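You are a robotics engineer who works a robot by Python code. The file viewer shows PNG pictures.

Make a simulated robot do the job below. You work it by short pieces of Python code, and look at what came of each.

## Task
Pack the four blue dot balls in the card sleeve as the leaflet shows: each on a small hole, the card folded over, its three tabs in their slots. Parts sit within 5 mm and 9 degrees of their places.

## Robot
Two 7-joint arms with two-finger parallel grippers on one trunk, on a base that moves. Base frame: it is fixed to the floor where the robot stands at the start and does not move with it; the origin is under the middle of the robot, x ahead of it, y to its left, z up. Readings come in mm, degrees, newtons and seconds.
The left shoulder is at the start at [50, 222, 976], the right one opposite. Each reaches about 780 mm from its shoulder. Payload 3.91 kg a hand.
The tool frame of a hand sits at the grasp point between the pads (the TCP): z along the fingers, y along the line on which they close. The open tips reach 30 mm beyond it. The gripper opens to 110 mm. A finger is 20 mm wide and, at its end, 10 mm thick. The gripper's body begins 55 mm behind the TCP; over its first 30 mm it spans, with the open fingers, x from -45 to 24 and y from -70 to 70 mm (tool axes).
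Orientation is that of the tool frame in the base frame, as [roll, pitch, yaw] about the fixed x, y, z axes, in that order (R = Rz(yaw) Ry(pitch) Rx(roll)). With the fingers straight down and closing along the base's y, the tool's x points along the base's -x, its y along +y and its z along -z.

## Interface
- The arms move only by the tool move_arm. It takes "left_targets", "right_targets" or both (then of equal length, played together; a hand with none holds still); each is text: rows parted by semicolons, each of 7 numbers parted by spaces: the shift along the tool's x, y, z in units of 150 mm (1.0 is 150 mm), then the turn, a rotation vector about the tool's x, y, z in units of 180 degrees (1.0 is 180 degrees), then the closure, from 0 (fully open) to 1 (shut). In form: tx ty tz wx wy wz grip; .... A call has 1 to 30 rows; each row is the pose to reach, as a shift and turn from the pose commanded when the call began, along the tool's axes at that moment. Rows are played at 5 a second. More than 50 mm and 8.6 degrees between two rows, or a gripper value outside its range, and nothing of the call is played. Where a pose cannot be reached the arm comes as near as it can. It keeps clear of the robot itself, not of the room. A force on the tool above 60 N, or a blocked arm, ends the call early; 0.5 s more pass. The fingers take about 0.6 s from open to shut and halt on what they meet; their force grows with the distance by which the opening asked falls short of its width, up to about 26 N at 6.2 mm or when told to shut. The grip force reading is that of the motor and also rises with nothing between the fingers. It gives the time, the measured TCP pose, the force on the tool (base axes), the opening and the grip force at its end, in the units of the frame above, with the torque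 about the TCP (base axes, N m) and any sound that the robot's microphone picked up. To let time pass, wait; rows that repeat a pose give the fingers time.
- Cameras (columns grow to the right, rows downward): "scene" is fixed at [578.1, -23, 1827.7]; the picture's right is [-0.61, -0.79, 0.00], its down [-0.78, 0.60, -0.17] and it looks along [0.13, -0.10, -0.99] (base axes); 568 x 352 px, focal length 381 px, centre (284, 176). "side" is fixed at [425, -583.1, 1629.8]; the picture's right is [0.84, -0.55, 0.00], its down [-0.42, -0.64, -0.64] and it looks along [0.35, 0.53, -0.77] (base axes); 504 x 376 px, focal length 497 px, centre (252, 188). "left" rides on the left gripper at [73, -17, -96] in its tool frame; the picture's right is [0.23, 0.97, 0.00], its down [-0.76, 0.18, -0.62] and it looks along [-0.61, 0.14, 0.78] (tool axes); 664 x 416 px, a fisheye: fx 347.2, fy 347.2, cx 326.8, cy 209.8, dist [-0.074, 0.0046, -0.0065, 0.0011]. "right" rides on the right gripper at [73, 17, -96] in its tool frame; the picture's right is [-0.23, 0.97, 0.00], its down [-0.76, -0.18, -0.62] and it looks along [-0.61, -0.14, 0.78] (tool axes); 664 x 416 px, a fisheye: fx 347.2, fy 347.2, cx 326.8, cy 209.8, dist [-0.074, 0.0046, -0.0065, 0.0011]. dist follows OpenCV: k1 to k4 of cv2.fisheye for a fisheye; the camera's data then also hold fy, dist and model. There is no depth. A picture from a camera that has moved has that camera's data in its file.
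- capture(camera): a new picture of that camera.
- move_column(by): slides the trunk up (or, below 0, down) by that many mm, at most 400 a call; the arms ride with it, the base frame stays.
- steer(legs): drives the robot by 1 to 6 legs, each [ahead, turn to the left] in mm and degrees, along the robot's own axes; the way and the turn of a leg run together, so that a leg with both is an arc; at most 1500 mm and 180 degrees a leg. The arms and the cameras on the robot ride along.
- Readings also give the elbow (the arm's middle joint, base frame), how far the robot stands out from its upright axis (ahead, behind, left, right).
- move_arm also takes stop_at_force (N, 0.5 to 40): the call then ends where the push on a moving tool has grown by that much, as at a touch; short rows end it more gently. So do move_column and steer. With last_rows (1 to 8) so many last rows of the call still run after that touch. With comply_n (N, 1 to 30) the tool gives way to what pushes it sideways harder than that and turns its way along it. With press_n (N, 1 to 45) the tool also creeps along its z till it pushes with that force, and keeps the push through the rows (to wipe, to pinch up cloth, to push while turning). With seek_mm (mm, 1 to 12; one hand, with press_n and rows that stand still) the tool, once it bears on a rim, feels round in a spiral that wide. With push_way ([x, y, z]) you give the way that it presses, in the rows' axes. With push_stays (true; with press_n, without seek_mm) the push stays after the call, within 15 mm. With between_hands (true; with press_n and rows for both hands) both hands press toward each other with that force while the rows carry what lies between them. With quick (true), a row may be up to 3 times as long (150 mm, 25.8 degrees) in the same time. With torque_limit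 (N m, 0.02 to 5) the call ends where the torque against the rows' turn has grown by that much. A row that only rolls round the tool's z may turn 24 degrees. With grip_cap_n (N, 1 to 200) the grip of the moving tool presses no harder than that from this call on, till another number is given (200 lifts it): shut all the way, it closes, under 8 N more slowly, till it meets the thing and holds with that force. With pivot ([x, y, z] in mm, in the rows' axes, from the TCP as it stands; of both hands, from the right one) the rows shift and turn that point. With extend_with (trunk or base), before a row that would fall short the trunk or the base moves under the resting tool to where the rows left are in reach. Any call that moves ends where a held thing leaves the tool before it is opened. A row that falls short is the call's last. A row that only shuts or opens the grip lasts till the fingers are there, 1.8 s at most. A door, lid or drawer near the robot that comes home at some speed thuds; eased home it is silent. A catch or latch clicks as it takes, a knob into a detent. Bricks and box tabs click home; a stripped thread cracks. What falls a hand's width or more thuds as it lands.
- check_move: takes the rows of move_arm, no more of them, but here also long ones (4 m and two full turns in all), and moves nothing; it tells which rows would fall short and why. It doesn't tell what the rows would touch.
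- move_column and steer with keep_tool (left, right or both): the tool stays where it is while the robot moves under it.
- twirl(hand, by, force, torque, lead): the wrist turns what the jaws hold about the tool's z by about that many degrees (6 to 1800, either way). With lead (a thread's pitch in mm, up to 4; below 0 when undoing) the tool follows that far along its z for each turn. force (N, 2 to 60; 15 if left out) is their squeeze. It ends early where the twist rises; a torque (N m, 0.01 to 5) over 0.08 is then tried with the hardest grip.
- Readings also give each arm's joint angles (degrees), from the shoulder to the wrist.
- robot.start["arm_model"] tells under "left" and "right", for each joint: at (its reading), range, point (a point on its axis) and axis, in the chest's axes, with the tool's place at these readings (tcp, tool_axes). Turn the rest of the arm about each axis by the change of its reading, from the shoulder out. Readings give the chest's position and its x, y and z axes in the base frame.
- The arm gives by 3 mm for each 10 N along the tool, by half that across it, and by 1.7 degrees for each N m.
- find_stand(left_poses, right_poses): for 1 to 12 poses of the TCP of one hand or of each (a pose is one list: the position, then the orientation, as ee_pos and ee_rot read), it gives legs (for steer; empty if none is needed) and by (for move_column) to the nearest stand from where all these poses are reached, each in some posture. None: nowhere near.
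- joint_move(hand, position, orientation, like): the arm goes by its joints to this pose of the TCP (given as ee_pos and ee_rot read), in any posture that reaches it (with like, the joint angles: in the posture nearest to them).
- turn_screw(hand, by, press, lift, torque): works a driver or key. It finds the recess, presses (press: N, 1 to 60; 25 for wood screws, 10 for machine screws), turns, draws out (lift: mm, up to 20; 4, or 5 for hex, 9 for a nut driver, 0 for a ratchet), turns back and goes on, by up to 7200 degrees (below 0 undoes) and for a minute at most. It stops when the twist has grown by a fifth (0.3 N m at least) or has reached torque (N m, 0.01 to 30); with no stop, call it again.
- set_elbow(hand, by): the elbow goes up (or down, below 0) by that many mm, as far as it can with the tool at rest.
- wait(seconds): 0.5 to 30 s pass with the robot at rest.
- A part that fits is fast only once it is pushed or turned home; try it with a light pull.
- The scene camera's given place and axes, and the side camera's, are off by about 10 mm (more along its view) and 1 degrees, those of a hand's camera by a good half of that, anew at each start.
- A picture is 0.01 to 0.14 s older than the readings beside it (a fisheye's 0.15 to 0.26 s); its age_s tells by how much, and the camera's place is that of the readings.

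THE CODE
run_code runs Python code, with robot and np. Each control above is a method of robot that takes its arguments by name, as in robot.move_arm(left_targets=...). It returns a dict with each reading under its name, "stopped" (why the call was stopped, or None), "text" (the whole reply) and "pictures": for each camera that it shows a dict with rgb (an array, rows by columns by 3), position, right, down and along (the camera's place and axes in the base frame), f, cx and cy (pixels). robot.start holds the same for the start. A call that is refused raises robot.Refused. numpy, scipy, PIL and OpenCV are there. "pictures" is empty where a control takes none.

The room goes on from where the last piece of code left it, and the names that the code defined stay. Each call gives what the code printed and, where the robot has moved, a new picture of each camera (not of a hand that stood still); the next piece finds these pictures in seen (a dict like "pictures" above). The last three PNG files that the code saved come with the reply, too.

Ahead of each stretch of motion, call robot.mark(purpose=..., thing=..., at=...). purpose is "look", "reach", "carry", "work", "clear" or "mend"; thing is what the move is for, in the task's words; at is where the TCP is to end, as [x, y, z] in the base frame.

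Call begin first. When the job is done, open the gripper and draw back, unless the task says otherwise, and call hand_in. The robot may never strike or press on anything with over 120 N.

Request:
begin()

```text
The code runs in /workdir/runs/start0.
t: 0.0
left_ee_pos: [460.2, 72.0, 1038.2]
left_ee_rot: [-180.0, -0.1, 179.9]
left_contact_force: [-0.2, 0.1, -0.2]
left_wrist_torque: [-0.02, 0.03, 0.02]
left_opening: 110.0
left_grip_force: 0.0
left_joint angles: [115.1, 15.9, -78.7, 69.2, -72.3, 114.7, -120.4]
left_elbow: [310.4, 285.0, 1103.4]
right_ee_pos: [349.6, -307.4, 1093.5]
right_ee_rot: [-180.0, 0.0, 180.0]
right_contact_force: [0.3, 0.7, -0.9]
right_wrist_torque: [0.02, 0.02, -0.01]
right_opening: 109.9
right_grip_force: 0.0
right_joint angles: [-11.3, 133.6, 40.7, 91.5, -44.2, 107.3, -150.5]
right_elbow: [105.6, -429.9, 1183.8]
trunk travel left (down, up): [-218.0, 264.0]
robot x, y, heading: [-1.9, 1.7, -0.2]
stands out: [507.0, 293.0, 354.0, 502.0]
chest position: [-0.3, 0.3, 976.9]
chest axes: [[1.0, 0.0, 0.0], [0.0, 1.0, 0.0], [0.0, 0.0, 1.0]]
at 0 s; pictures: scene, right, left, side
```

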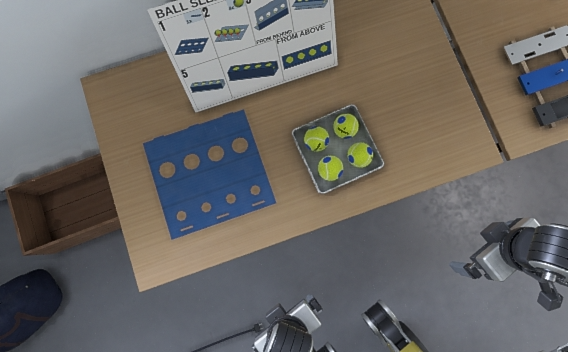

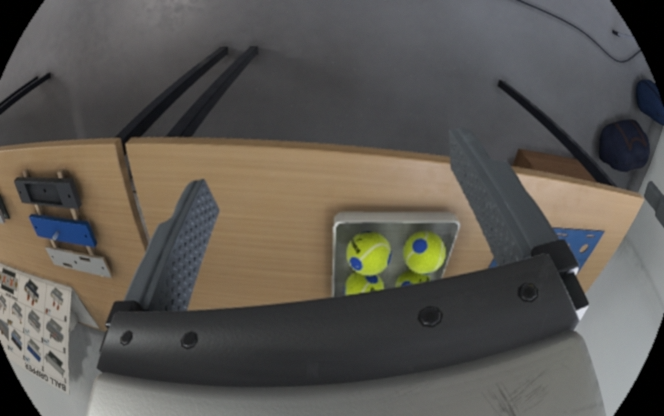

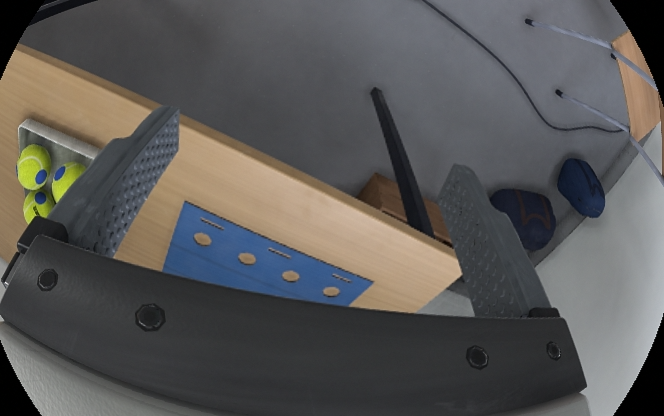

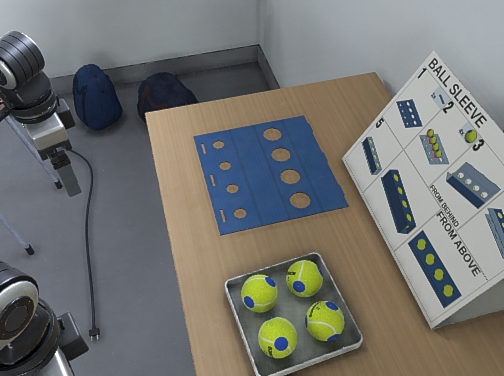

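```python
from PIL import Image
import cv2
print(robot.start.keys())
P=robot.start['pictures']
for k,v in P.items():
    print(k,{a:(b if a!='rgb' else b.shape) for a,b in v.items()})
def up(rgb,box,s,name):
    im=Image.fromarray(rgb).crop(box)
    im=im.resize((int(im.width*s),int(im.height*s)),Image.LANCZOS); im.save(name)
up(P['scene']['rgb'],(135,0,355,125),6,'a.png')
up(P['side']['rgb'],(330,40,504,340),4.5,'b.png')
up(P['side']['rgb'],(180,100,370,250),7,'c.png')
print(robot.start['arm_model'])
```

```text
dict_keys(['stopped', 'text', 't', 'left_ee_pos', 'left_ee_rot', 'left_contact_force', 'left_wrist_torque', 'left_opening', 'left_grip_force', 'left_joint angles', 'left_elbow', 'right_ee_pos', 'right_ee_rot', 'right_contact_force', 'right_wrist_torque', 'right_opening', 'right_grip_force', 'right_joint angles', 'right_elbow', 'trunk travel left (down, up)', 'robot x, y, heading', 'stands out', 'chest position', 'chest axes', 'pictures', 'arm_model'])
scene {'position': array([ 578.1,  -23. , 1827.7]), 'right': array([-0.6074, -0.7944,  0.    ]), 'down': array([-0.7832,  0.5988, -0.1677]), 'along': array([ 0.1332, -0.1019, -0.9858]), 'f': 381.3, 'cx': 284.0, 'cy': 176.0, 'age_s': 0.032, 'rgb': (352, 568, 3)}
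right {'position': array([ 277.5, -291.6, 1190.4]), 'right': array([ 2.286e-01,  9.735e-01, -5.000e-04]), 'down': array([ 0.7611, -0.1784,  0.6236]), 'along': array([ 0.607 , -0.1429, -0.7818]), 'f': 347.2, 'cx': 326.8, 'cy': 209.8, 'fy': 347.2, 'dist': array([-0.074 ,  0.0046, -0.0065,  0.0011]), 'model': 'fisheye', 'age_s': 0.166, 'rgb': (416, 664, 3)}
left {'position': array([ 386.3,   54.2, 1134.3]), 'right': array([-2.279e-01,  9.736e-01, -9.000e-04]), 'down': array([0.7616, 0.1788, 0.6229]), 'along': array([ 0.6066,  0.1413, -0.7824]), 'f': 347.2, 'cx': 326.8, 'cy': 209.8, 'fy': 347.2, 'dist': array([-0.074 ,  0.0046, -0.0065,  0.0011]), 'model': 'fisheye', 'age_s': 0.18, 'rgb': (416, 664, 3)}
side {'position': array([ 425. , -583.1, 1629.8]), 'right': array([ 0.8359, -0.5489,  0.    ]), 'down': array([-0.4233, -0.6447, -0.6366]), 'along': array([ 0.3494,  0.5321, -0.7712]), 'f': 496.8, 'cx': 252.0, 'cy': 188.0, 'age_s': 0.035, 'rgb': (376, 504, 3)}
{'left': {'at': [115.06, 15.94, -78.67, 69.15, -72.27, 114.7, -120.43], 'range': [[-66.0, 170.0], [-23.0, 147.0], [-147.0, 147.0], [2.0, 144.0], [-164.0, 164.0], [-115.0, 115.0], [-172.0, 172.0]], 'point': [[50.0, 157.8, 0.0], [50.0, 222.2, 0.0], [127.8, 246.8, 36.4], [312.4, 285.1, 127.0], [370.0, 224.8, 171.1], [460.1, 71.4, 252.9], [460.1, 71.4, 197.9]], 'axis': [[0.0, -1.0, 0.0], [-0.4235, 0.0, 0.9059], [-0.8711, -0.2746, -0.4072], [0.4641, -0.189, -0.8654], [-0.4602, 0.7833, -0.4179], [0.8622, 0.5065, 0.0], [0.0001, 0.0, 1.0]], 'slides': [False, False, False, False, False, False, False], 'tcp': [460.1, 71.4, 62.9], 'tool_axes': [[-1.0, 0.0, 0.0001], [0.0, 1.0, 0.0], [-0.0001, 0.0, -1.0]]}, 'right': {'at': [-11.26, 133.64, 40.74, 91.45, -44.2, 107.32, -150.52], 'range': [[-66.0, 170.0], [-23.0, 147.0], [-147.0, 147.0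], [2.0, 144.0], [-164.0, 164.0], [-115.0, 115.0], [-172.0, 172.0]], 'point': [[50.0, -157.8, 0.0], [50.0, -222.2, 0.0], [62.0, -286.9, 60.4], [106.8, -428.6, 207.7], [186.6, -399.7, 248.9], [349.4, -307.9, 307.2], [349.5, -307.9, 252.2]], 'axis': [[0.0, -1.0, 0.0], [-0.9808, 0.0, 0.1952], [0.1347, -0.7237, 0.6768], [-0.533, 0.5229, 0.6652], [0.8316, 0.4686, 0.298], [-0.4908, 0.8713, -0.0003], [0.0004, -0.0002, -1.0]], 'slides': [False, False, False, False, False, False, False], 'tcp': [349.5, -307.9, 117.2], 'tool_axes': [[-1.0, 0.0015, -0.0004], [0.0015, 1.0, -0.0002], [0.0004, -0.0002, -1.0]]}}
at 0 s; pictures: a.png, b.png, c.png
```

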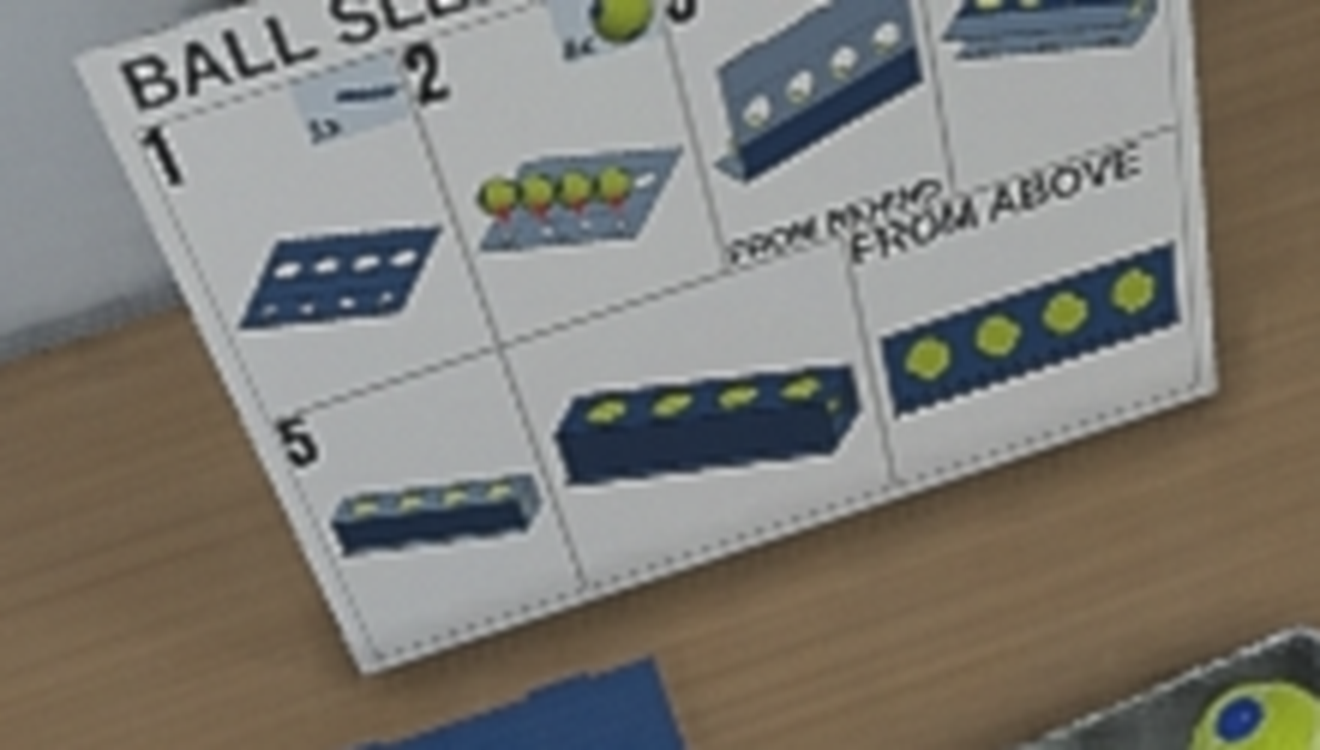

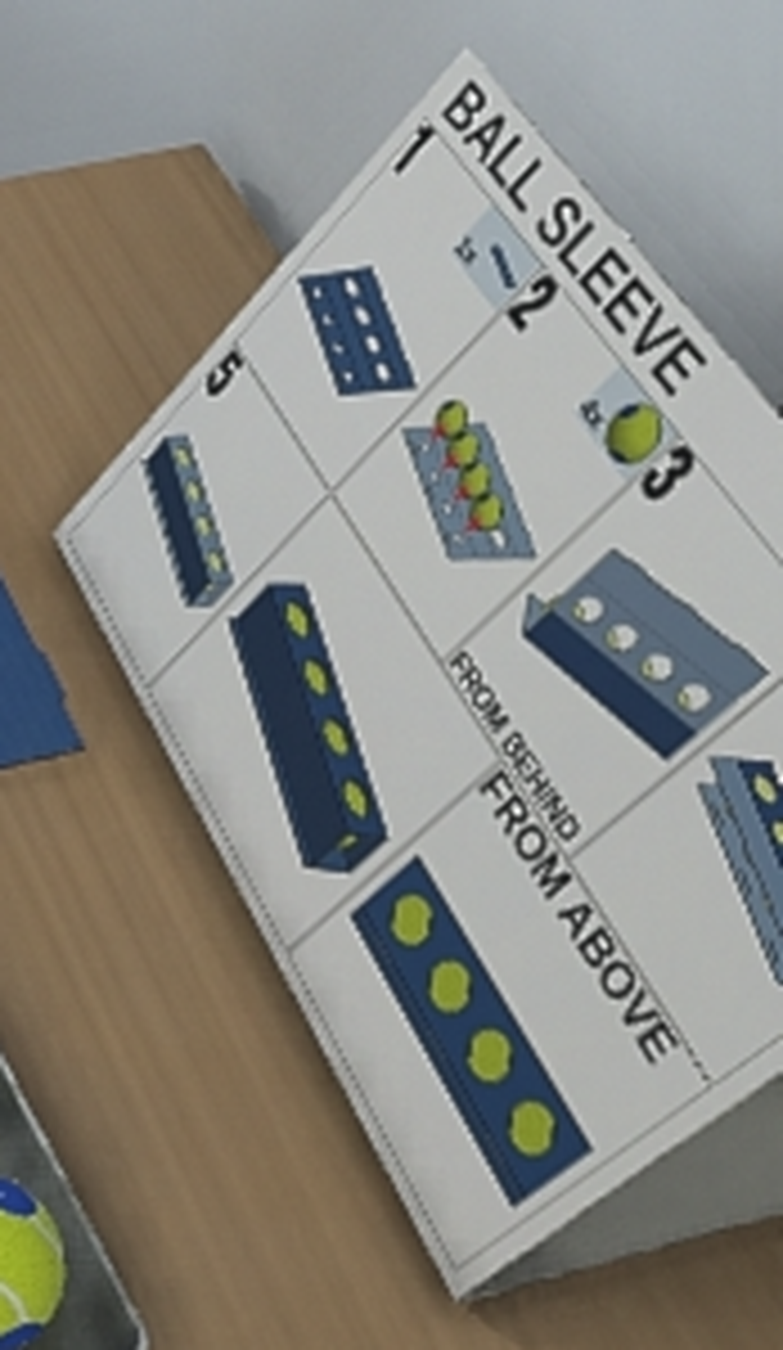

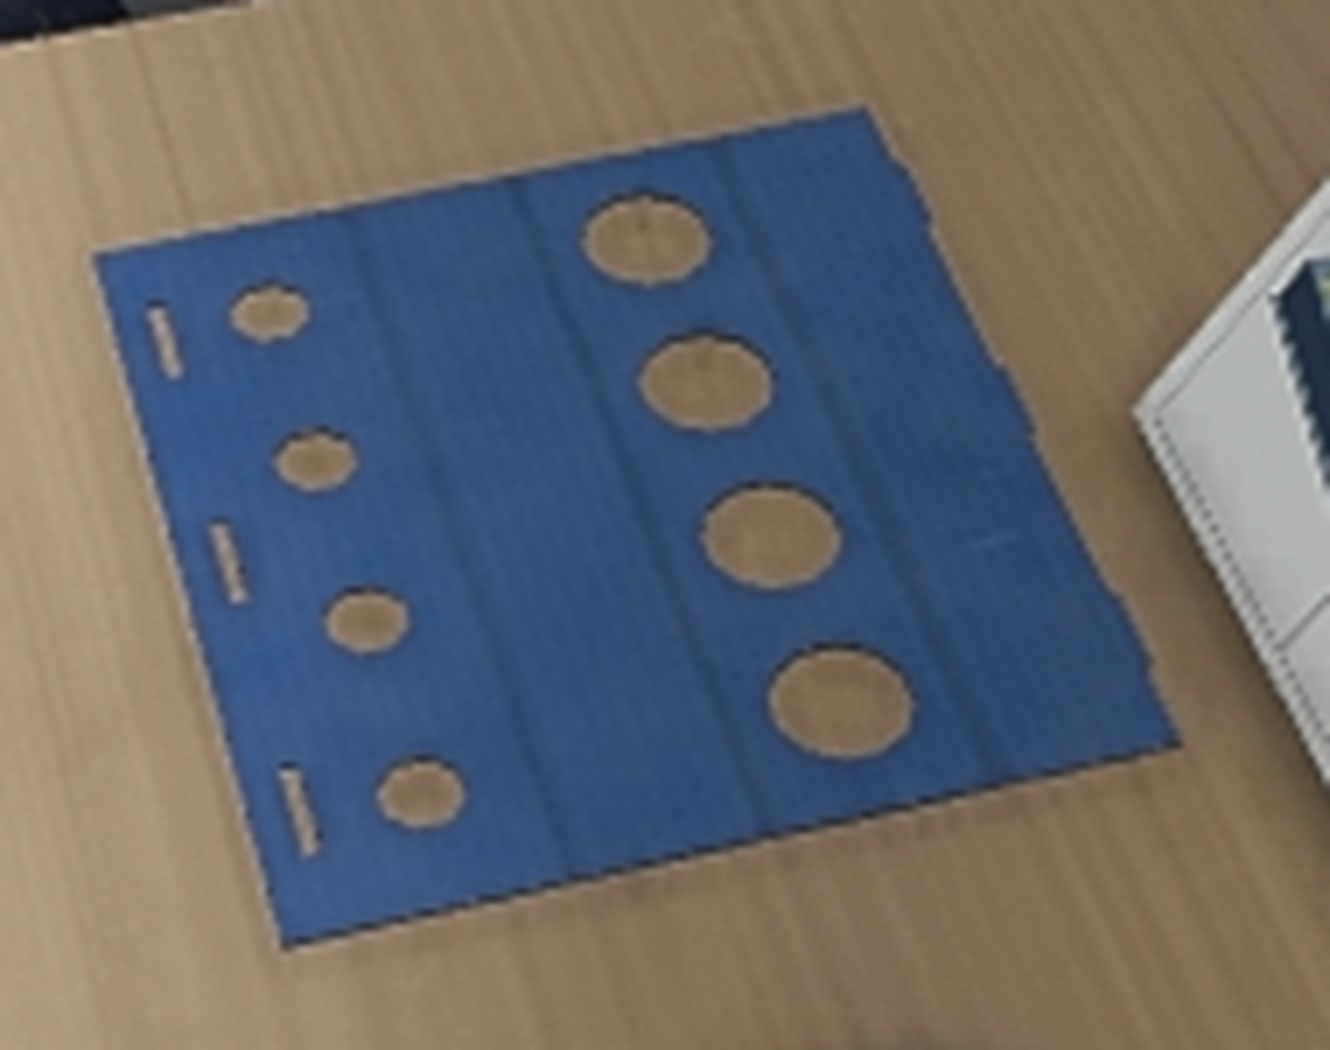

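```python
up(P['scene']['rgb'],(135,100,285,250),8,'a.png')
up(P['left']['rgb'],(150,190,390,320),6,'b.png')
up(P['scene']['rgb'],(280,95,395,205),8,'c.png')
```

```text
at 0 s; pictures: a.png, b.png, c.png
```

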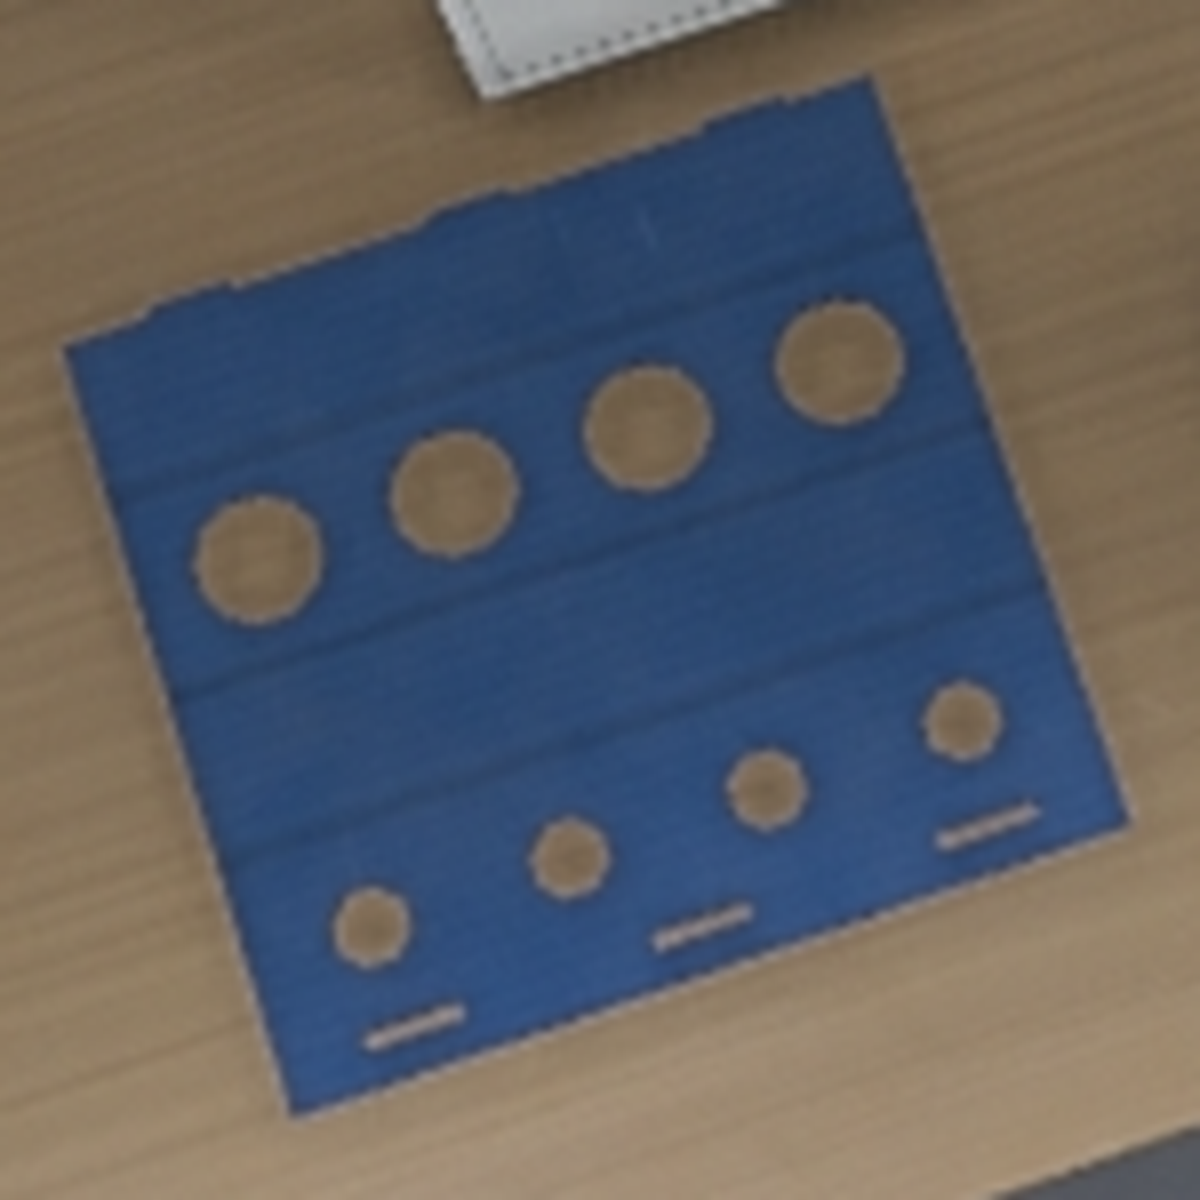

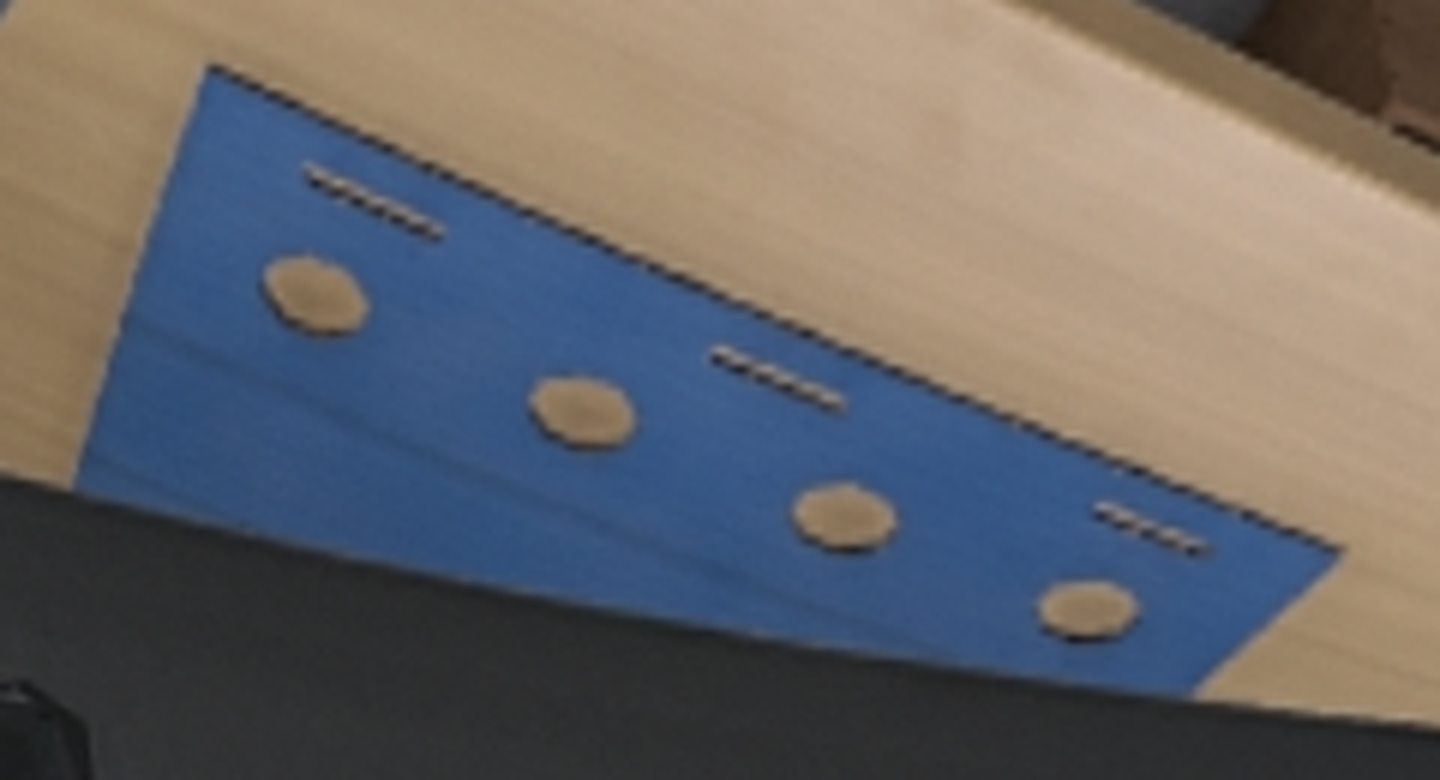

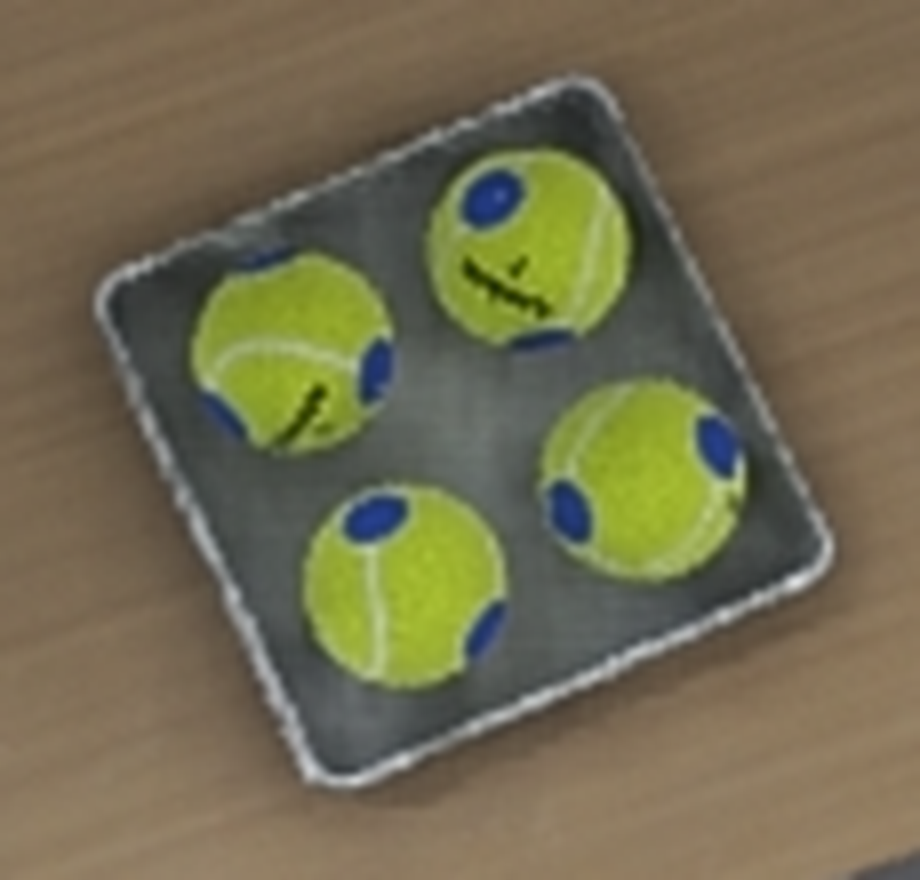

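```python
from scipy.spatial.transform import Rotation as Rot
from scipy.optimize import least_squares
def camR(c): return np.array([c['right'],c['down'],c['along']]).T
def ray(c,uv):
    u,v=uv
    x=(u-c['cx'])/c['f']; y=(v-c['cy'])/c.get('fy',c['f'])
    if c.get('model')=='fisheye':
        td=np.hypot(x,y); k=c['dist']; t=td
        for _ in range(20):
            f=t*(1+k[0]*t**2+k[1]*t**4+k[2]*t**6+k[3]*t**8)-td
            df=1+3*k[0]*t**2+5*k[1]*t**4+7*k[2]*t**6+9*k[3]*t**8
            t-=f/df
        d=np.array([np.sin(t)*x/max(td,1e-9),np.sin(t)*y/max(td,1e-9),np.cos(t)])
    else:
        d=np.array([x,y,1.]); d/=np.linalg.norm(d)
    d=camR(c)@d
    return np.array(c['position'],float),d/np.linalg.norm(d)
def proj(c,X):
    X=np.atleast_2d(X); p=(X-c['position'])@camR(c)
    if c.get('model')=='fisheye':
        r=np.hypot(p[:,0],p[:,1]); t=np.arctan2(r,p[:,2]); k=c['dist']
        td=t*(1+k[0]*t**2+k[1]*t**4+k[2]*t**6+k[3]*t**8)
        s=td/np.maximum(r,1e-9)
        out=np.c_[c['cx']+c['f']*p[:,0]*s,c['cy']+c['fy']*p[:,1]*s]
    else:
        out=np.c_[c['cx']+c['f']*p[:,0]/p[:,2],c['cy']+c['f']*p[:,1]/p[:,2]]
    return out
def tri(obs):
    A=np.zeros((3,3));b=np.zeros(3);rs=[]
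    for c,uv in obs:
        o,d=ray(c,uv);M=np.eye(3)-np.outer(d,d);A+=M;b+=M@o;rs.append((o,M))
    X=np.linalg.solve(A,b)
    return X,[round(float(np.linalg.norm(M@(X-o))),1) for o,M in rs]
def onz(c,uv,z):
    o,d=ray(c,uv);return o+d*(z-o[2])/d[2]
sc=lambda x,y:(135+x/8,100+y/8)
sd=lambda x,y:(180+x/7,100+y/7)
lf=lambda x,y:(150+x/6,190+y/6)
F={
'cNL':dict(scene=sc(293,1119),side=sd(93,255),left=lf(1345,548)),
'cNR':dict(scene=sc(1133,823),side=sd(283,948),left=lf(208,66)),
'cFL':dict(scene=sc(62,347),side=sd(866,104)),
'cFR':dict(scene=sc(872,72),side=sd(1183,744)),
's1':dict(scene=sc(372,927),side=sd(270,312),left=lf(1088,612)),
's2':dict(scene=sc(570,858),side=sd(316,460),left=lf(844,519)),
's3':dict(scene=sc(767,790),side=sd(367,621),left=lf(582,414)),
's4':dict(scene=sc(962,721),side=sd(422,792),left=lf(315,297)),
'b1':dict(scene=sc(259,560),side=sd(647,239)),
'b2':dict(scene=sc(454,493),side=sd(707,381)),
'b3':dict(scene=sc(648,427),side=sd(772,535)),
'b4':dict(scene=sc(840,362),side=sd(842,701)),
'l1':dict(scene=sc(414,1027),side=sd(165,340),left=lf(1152,531)),
'l2':dict(scene=sc(703,927),side=sd(230,561),left=lf(778,380)),
'l3':dict(scene=sc(988,826),side=sd(300,810),left=lf(374,204)),
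}
np.set_printoptions(precision=1,suppress=True)
for k,o in F.items():
    print(k,tri([(P[c],uv) for c,uv in o.items()]), tri([(P[c],uv) for c,uv in o.items() if c!='left'])[0])
up(P['side']['rgb'],(215,240,375,376),7,'a.png')
up(P['right']['rgb'],(320,195,620,310),5,'b.png')
up(P['left']['rgb'],(0,100,120,240),7,'c.png')
```

```text
cNL (array([770.7, 214.8, 789.9]), [7.2, 8.2, 5.8]) [771.1 214.1 784.8]
cNR (array([677.7, -71.2, 792.4]), [6.8, 5.8, 1.9]) [677.4 -71.1 789.6]
cFL (array([1039.3,  126.4,  787. ]), [5.6, 5.6]) [1039.3  126.4  787. ]
cFR (array([ 944.8, -158.9,  791.3]), [4.3, 4.3]) [ 944.8 -158.9  791.3]
s1 (array([806.9, 155.9, 792.4]), [7.4, 7.9, 5.7]) [807.5 155.8 785.9]
s2 (array([785. ,  88.6, 792.5]), [7.2, 6.9, 4.5]) [785.2  88.6 787.1]
s3 (array([763. ,  21.1, 792.9]), [7.3, 6.5, 3.7]) [763.1  21.4 787.6]
s4 (array([741.1, -46. , 793.5]), [7.0, 6.0, 2.4]) [741.1 -45.8 789.8]
b1 (array([935.3, 114.6, 785.3]), [6.1, 6.1]) [935.3 114.6 785.3]
b2 (array([912.8,  47. , 787.1]), [5.8, 5.8]) [912.8  47.  787.1]
b3 (array([890.4, -20.5, 788.4]), [5.7, 5.7]) [890.4 -20.5 788.4]
b4 (array([868. , -87.6, 789.7]), [5.6, 5.6]) [868.  -87.6 789.7]
l1 (array([770.8, 163.8, 792.5]), [7.4, 7.8, 5.5]) [771.1 163.8 786.2]
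l2 (array([739.1,  66.1, 792.7]), [7.8, 7.1, 3.9]) [738.9  66.  788.2]
l3 (array([707.2, -31.4, 793.3]), [7.2, 6.1, 2.7]) [706.9 -31.3 789.7]
at 0 s; pictures: a.png, b.png, c.png
```

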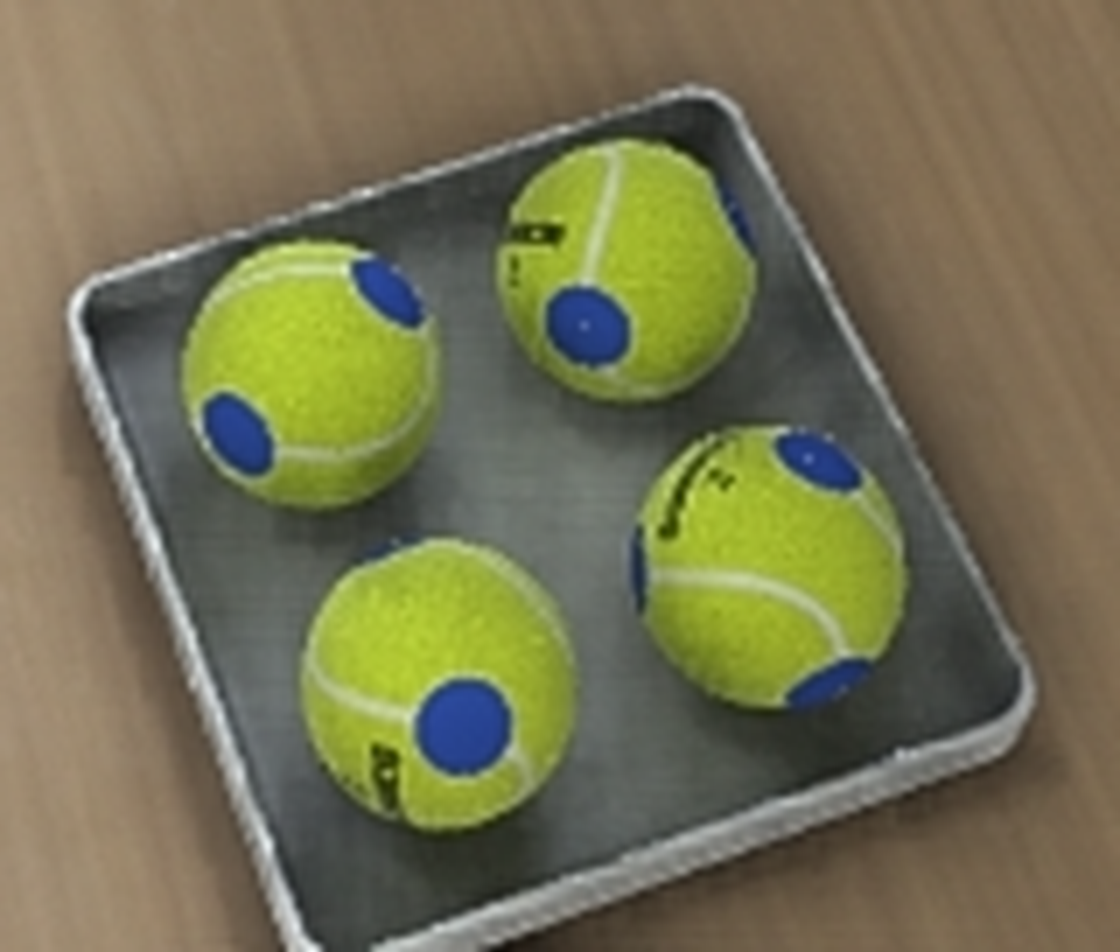

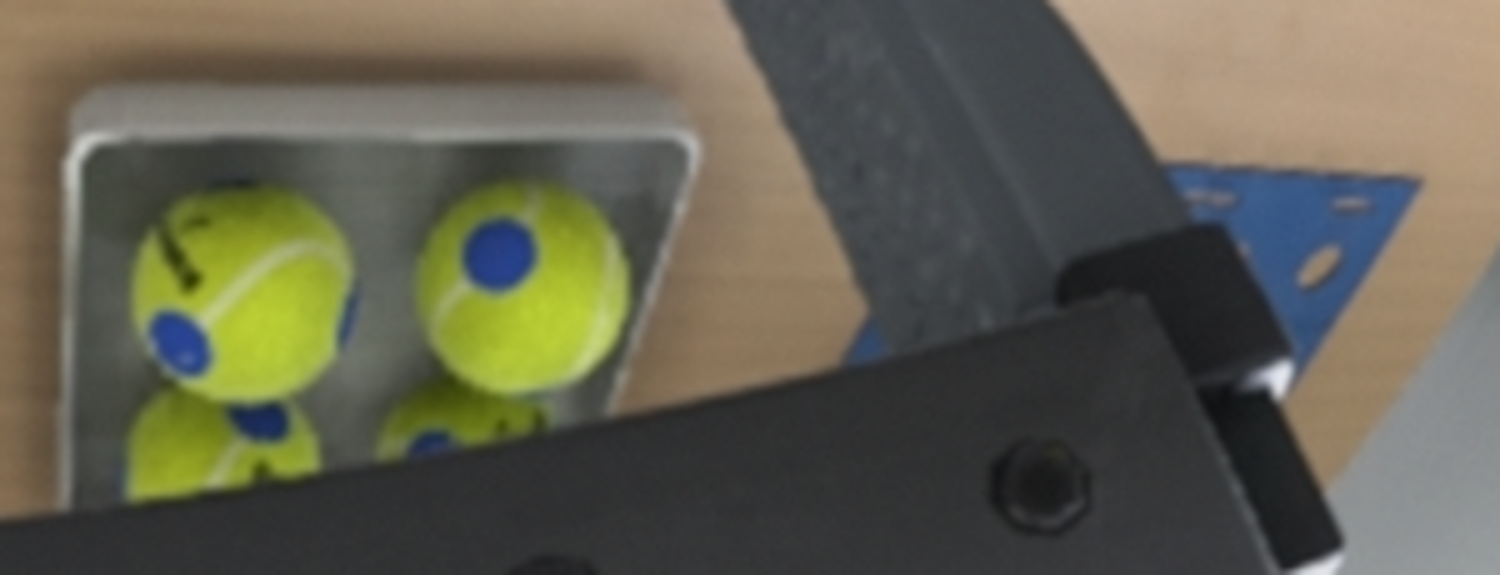

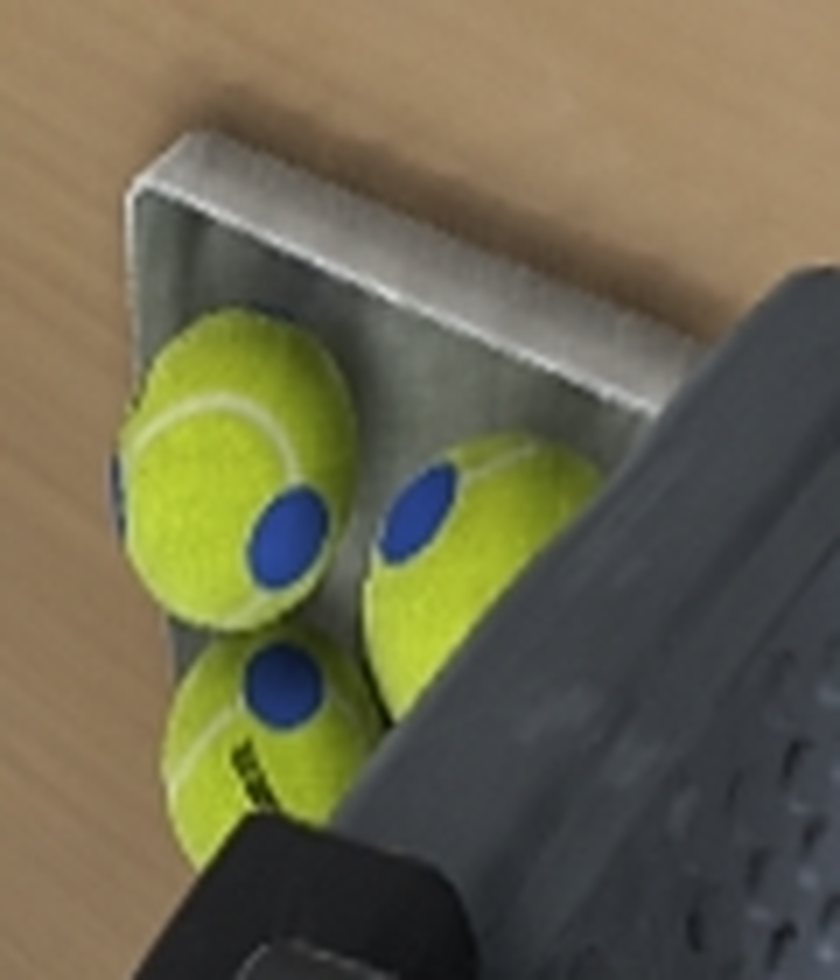

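```python
sc2=lambda x,y:(280+x/8,95+y/8)
sd2=lambda x,y:(215+x/7,240+y/7)
rt2=lambda x,y:(320+x/5,195+y/5)
lf2=lambda x,y:(0+x/7,100+y/7)
F['cNL']['right']=rt2(1424,178); F['s1']['right']=rt2(1320,267); F['l1']['right']=rt2(1351,206)
G={
'A':dict(scene=sc2(406,586),side=sd2(311,374),right=rt2(523,287)),
'B':dict(scene=sc2(294,352),side=sd2(627,270)),
'C':dict(scene=sc2(642,479),side=sd2(439,685),right=rt2(244,293),left=lf2(237,472)),
'D':dict(scene=sc2(529,248),side=sd2(771,567)),
'dA1':dict(scene=sc2(375,517),side=sd2(387,291)),
'dA2':dict(scene=sc2(486,631),side=sd2(238,433),right=rt2(499,255),left=lf2(417,513)),
'dC1':dict(scene=sc2(718,446),side=sd2(463,726),right=rt2(180,344)),
'dC2':dict(scene=sc2(569,512),left=lf2(288,538)),
'dD1':dict(scene=sc2(492,198),side=sd2(819,460)),
'dD2':dict(scene=sc2(541,342),right=rt2(259,414),left=lf2(284,685),side=sd2(637,568)),
'dB1':dict(scene=sc2(377,371),side=sd2(588,326)),
}
def adj(c,p):
    c=dict(c); R=Rot.from_rotvec(np.radians(p[3:])).as_matrix()
    R0=camR(c); c['position']=np.array(c['position'])+R0@p[:3]; R1=R0@R
    c['right'],c['down'],c['along']=R1.T
    return c
cams=['scene','side','left','right']
fk=list(F);gk=list(G)
x0=np.r_[np.zeros(24),790,np.concatenate([tri([(P[c],uv) for c,uv in F[k].items()])[0][:2] for k in fk]),np.concatenate([tri([(P[c],uv) for c,uv in G[k].items()])[0] for k in gk])]
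def res(x):
    C={c:adj(P[c],x[6*i:6*i+6]) for i,c in enumerate(cams)}
    r=[]
    for i,c in enumerate(cams):
        s=np.array([6,6,10,.6,.6,.6])*(1 if i<2 else .55)
        r+=list(x[6*i:6*i+6]/s)
    for j,k in enumerate(fk):
        X=np.r_[x[25+2*j:27+2*j],x[24]]
        for c,uv in F[k].items(): r+=list((proj(C[c],X)[0]-uv)/0.3)
    o=25+2*len(fk)
    for j,k in enumerate(gk):
        X=x[o+3*j:o+3*j+3]
        for c,uv in G[k].items(): r+=list((proj(C[c],X)[0]-uv)/0.5)
    return np.array(r)
sol=least_squares(res,x0)
x=sol.x; np.set_printoptions(precision=2,suppress=True)
cov=np.linalg.inv(sol.jac.T@sol.jac)
print(x[:24].reshape(4,6),x[24],np.sqrt(np.diag(cov))[24:27],np.sqrt(np.mean(sol.fun[24:]**2)))
ADJ={c:x[6*i:6*i+6] for i,c in enumerate(cams)}
C0={c:adj(P[c],ADJ[c]) for c in cams}
np.set_printoptions(precision=1,suppress=True)
W={}
for k,o in {**F,**G}.items():
    W[k],e=tri([(C0[c],uv) for c,uv in o.items()]);print(k,W[k],e)
zt=x[24]
ev=W['s1']-W['s4'];ev[2]=0;ev/=np.linalg.norm(ev);eu=np.array([ev[1],-ev[0],0]);O=(W['s1']+W['s2']+W['s3']+W['s4'])/4
print('heading',np.degrees(np.arctan2(eu[1],eu[0])),O)
loc=lambda X:np.array([(X-O)@eu,(X-O)@ev,X[2]-O[2]])
for k in W: print(k,loc(W[k]))
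for n,uv in dict(c1L=sc(222,868),c1R=sc(1047,583),c2L=sc(170,702),c2R=sc(992,424),c3L=sc(110,502),c3R=sc(925,232),tabL=sc(190,290),tabM=sc(468,198),tabR=sc(745,105),tNL=(139,292),tFL=(80,79),tNR=(503,162),leafL=(195.5,112.5),leafR=(338,65)).items():
    print(n,loc(onz(C0['scene'],uv,zt)))
print('leaf top left',loc(tri([(C0['scene'],(147.5,9)),(C0['side'],(433.5,50.7))])[0]))
```

```text
[[ 0.26 -2.45 11.54 -0.09 -0.3  -0.06]
 [-4.13 -6.97  2.47  0.03 -0.48  0.02]
 [-0.06  2.78  7.51  0.05 -0.17  0.04]
 [-3.32 -2.7  -7.29  0.26  0.16 -0.18]] 803.2119545067952 [5.48 5.23 4.47] 0.36872024756615646
cNL [764.1 213.  802.2] [0.5, 0.3, 0.5, 0.5]
cNR [674.3 -65.6 802.2] [0.4, 0.3, 0.0]
cFL [1026.5  127.3  804.9] [0.1, 0.1]
cFR [ 937.4 -151.1  803.5] [0.6, 0.6]
s1 [800.1 155.9 803.4] [0.2, 0.2, 0.3, 0.1]
s2 [778.8  90.3 803.3] [0.0, 0.0, 0.1]
s3 [757.5  24.5 803.2] [0.4, 0.2, 0.2]
s4 [736.5 -41.  803.1] [0.2, 0.2, 0.4]
b1 [925.3 115.8 802.7] [0.1, 0.1]
b2 [903.9  49.9 803.2] [0.0, 0.0]
b3 [882.6 -15.9 803.1] [0.0, 0.0]
b4 [861.4 -81.4 802.9] [0.1, 0.1]
l1 [764.7 163.3 803.7] [0.3, 0.3, 0.4, 0.8]
l2 [733.7  68.2 803.9] [0.4, 0.4, 0.1]
l3 [703.  -26.7 803.5] [0.0, 0.1, 0.1]
A [ 657.9 -231.1  838.1] [0.2, 0.1, 0.3]
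B [ 742.2 -251.   837.9] [0.2, 0.2]
C [ 639.2 -315.   837.1] [0.4, 0.7, 0.3, 0.7]
D [ 722.8 -335.1  837.6] [0.1, 0.1]
dA1 [ 679.7 -232.6  861.2] [0.1, 0.1]
dA2 [ 630.2 -239.8  849.6] [0.5, 0.5, 0.3, 0.2]
dC1 [ 631.2 -334.3  861.2] [0.2, 0.1, 0.2]
dC2 [ 644.  -286.4  848.6] [0.3, 0.3]
dD1 [ 739.5 -327.9  863.9] [0.1, 0.1]
dD2 [ 695.4 -317.8  837.7] [0.2, 0.1, 0.2, 0.2]
dB1 [ 718.2 -264.8  853.9] [0.2, 0.2]
heading -17.89923433445034 [768.2  57.4 803.3]
cNL [-51.8 146.7  -1.1]
cNR [ -51.6 -146.    -1.1]
cFL [224.3 145.8   1.7]
cFR [ 225.1 -146.4    0.2]
s1 [  0.1 103.5   0.2]
s2 [-0.  34.5  0. ]
s3 [ -0.1 -34.7  -0. ]
s4 [   0.1 -103.4   -0.2]
b1 [131.5 103.8  -0.6]
b2 [131.4  34.6  -0.1]
b3 [131.4 -34.6  -0.2]
b4 [ 131.3 -103.4   -0.4]
l1 [-35.9  99.6   0.4]
l2 [-36.2  -0.4   0.6]
l3 [ -36.2 -100.1    0.2]
A [ -16.3 -308.5   34.9]
B [  70.  -301.5   34.6]
C [  -8.3 -394.1   33.9]
D [  77.4 -387.5   34.3]
dA1 [   4.9 -303.2   57.9]
dA2 [ -40.  -325.3   46.3]
dC1 [ -10.  -414.9   57.9]
dC2 [ -12.5 -365.4   45.4]
dD1 [  91.1 -375.5   60.6]
dD2 [  46.  -379.5   34.5]
dB1 [  51.5 -322.    50.6]
c1L [ 35.3 144.9  -0.1]
c1R [  35.  -145.3   -0.1]
c2L [ 94.7 145.6  -0.1]
c2R [  93.3 -145.5   -0.1]
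c3L [167.4 145.8  -0.1]
c3R [ 165.1 -145.5   -0.1]
tabL [229.8  99.3  -0.1]
tabM [229.2  -0.6  -0.1]
tabR [ 229.2 -101.1   -0.1]
tNL [-150.4  263.    -0.1]
tFL [464.6 262.5  -0.1]
tNR [-150.3 -759.9   -0.1]
leafL [261.2 -16.2  -0.1]
leafR [ 260.5 -438.7   -0.1]
leaf top left [409.7 -18.6 263.6]
at 0 s; pictures: none, as the robot has not moved
```

```python
print('robot',loc(np.array([-1.9,1.7,0])))
for n,c,uv in [('plug','side',(95,338)),('plug','scene',(260,327)),('cable','side',(90,230)),('cable','left',(425,0)),('cable','left',(500,70)),('stand foot','side',(30,251)),('stand foot','left',(529,22)),('stand foot2','left',(558,93)),('leg','left',(375,91)),('leg','right',(501,84)),('leg2','right',(255,49)),('cap','side',(100,128)),('crate','left',(376,175)),('wheel','scene',(372,305))]:
    X=onz(C0[c],uv,0);print(n,c,X,loc(X))
up(P['scene']['rgb'],(180,200,568,352),3.5,'a.png')
up(P['side']['rgb'],(0,0,250,376),3,'b.png')
AM=robot.start['arm_model']
def fk_(side,q):
    m=AM[side];R=np.eye(3);t=np.zeros(3);pts=[]
    for i in range(7):
        a=np.array(m['axis'][i]);a=a/np.linalg.norm(a);p=np.array(m['point'][i])
        pts.append(R@p+t)
        Ri=Rot.from_rotvec(a*np.radians(q[i]-m['at'][i])).as_matrix()
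        t=R@(p-Ri@p)+t;R=R@Ri
    return R@np.array(m['tcp'])+t,R@np.array(m['tool_axes']).T,np.array(pts)
for s in AM:
    p,R,pts=fk_(s,np.zeros(7));print(s,p,R,pts)
```

```text
robot [-715.7 -289.7 -803.3]
plug side [340.1 299.2   0. ] [-481.7   98.4 -803.3]
plug scene [344.5 302.7   0. ] [-478.6  103.2 -803.3]
cable side [491.6 735.2   0. ] [-471.6  560.  -803.3]
cable left [353.2 368.9   0. ] [-490.7  168.8 -803.3]
cable left [492.9 721.9   0. ] [-466.3  547.6 -803.3]
stand foot side [260.3 769.    0. ] [-702.   521.1 -803.3]
stand foot left [254.6 772.8   0. ] [-708.6  522.9 -803.3]
stand foot2 left [ 463.4 1033.9    0. ] [-590.2  835.5 -803.3]
leg left [725.5 298.7   0. ] [-114.8  216.5 -803.3]
leg right [731.9 298.9   0. ] [-108.8  218.6 -803.3]
leg2 right [ 437.3 -589.1    0. ] [-116.2 -716.9 -803.3]
cap side [ 749.1 1268.9    0. ] [-390.6 1147.  -803.3]
crate left [1056.3  402.8    0. ] [ 168.   417.1 -803.3]
wheel scene [ 111.6 -161.7    0. ] [-557.5 -410.3 -803.3]
left [  49.9  222.3 -775.5] [[-1.  0. -0.]
 [ 0.  1.  0.]
 [ 0.  0. -1.]] [[  50.   157.8    0. ]
 [  50.   222.2    0. ]
 [  50.   222.3  -89.3]
 [  70.   222.2 -297.6]
 [  49.9  222.3 -389.7]
 [  49.9  222.3 -585.5]
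 [  49.9  222.3 -640.5]]
right [  50.  -222.1 -775.6] [[-1.  0.  0.]
 [ 0.  1.  0.]
 [-0.  0. -1.]] [[  50.  -157.8    0. ]
 [  50.  -222.2    0. ]
 [  50.  -222.1  -89.3]
 [  70.1 -222.1 -297.6]
 [  50.  -222.1 -389.8]
 [  50.1 -222.2 -585.6]
 [  50.  -222.1 -640.6]]
at 0 s; pictures: a.png, b.png
```

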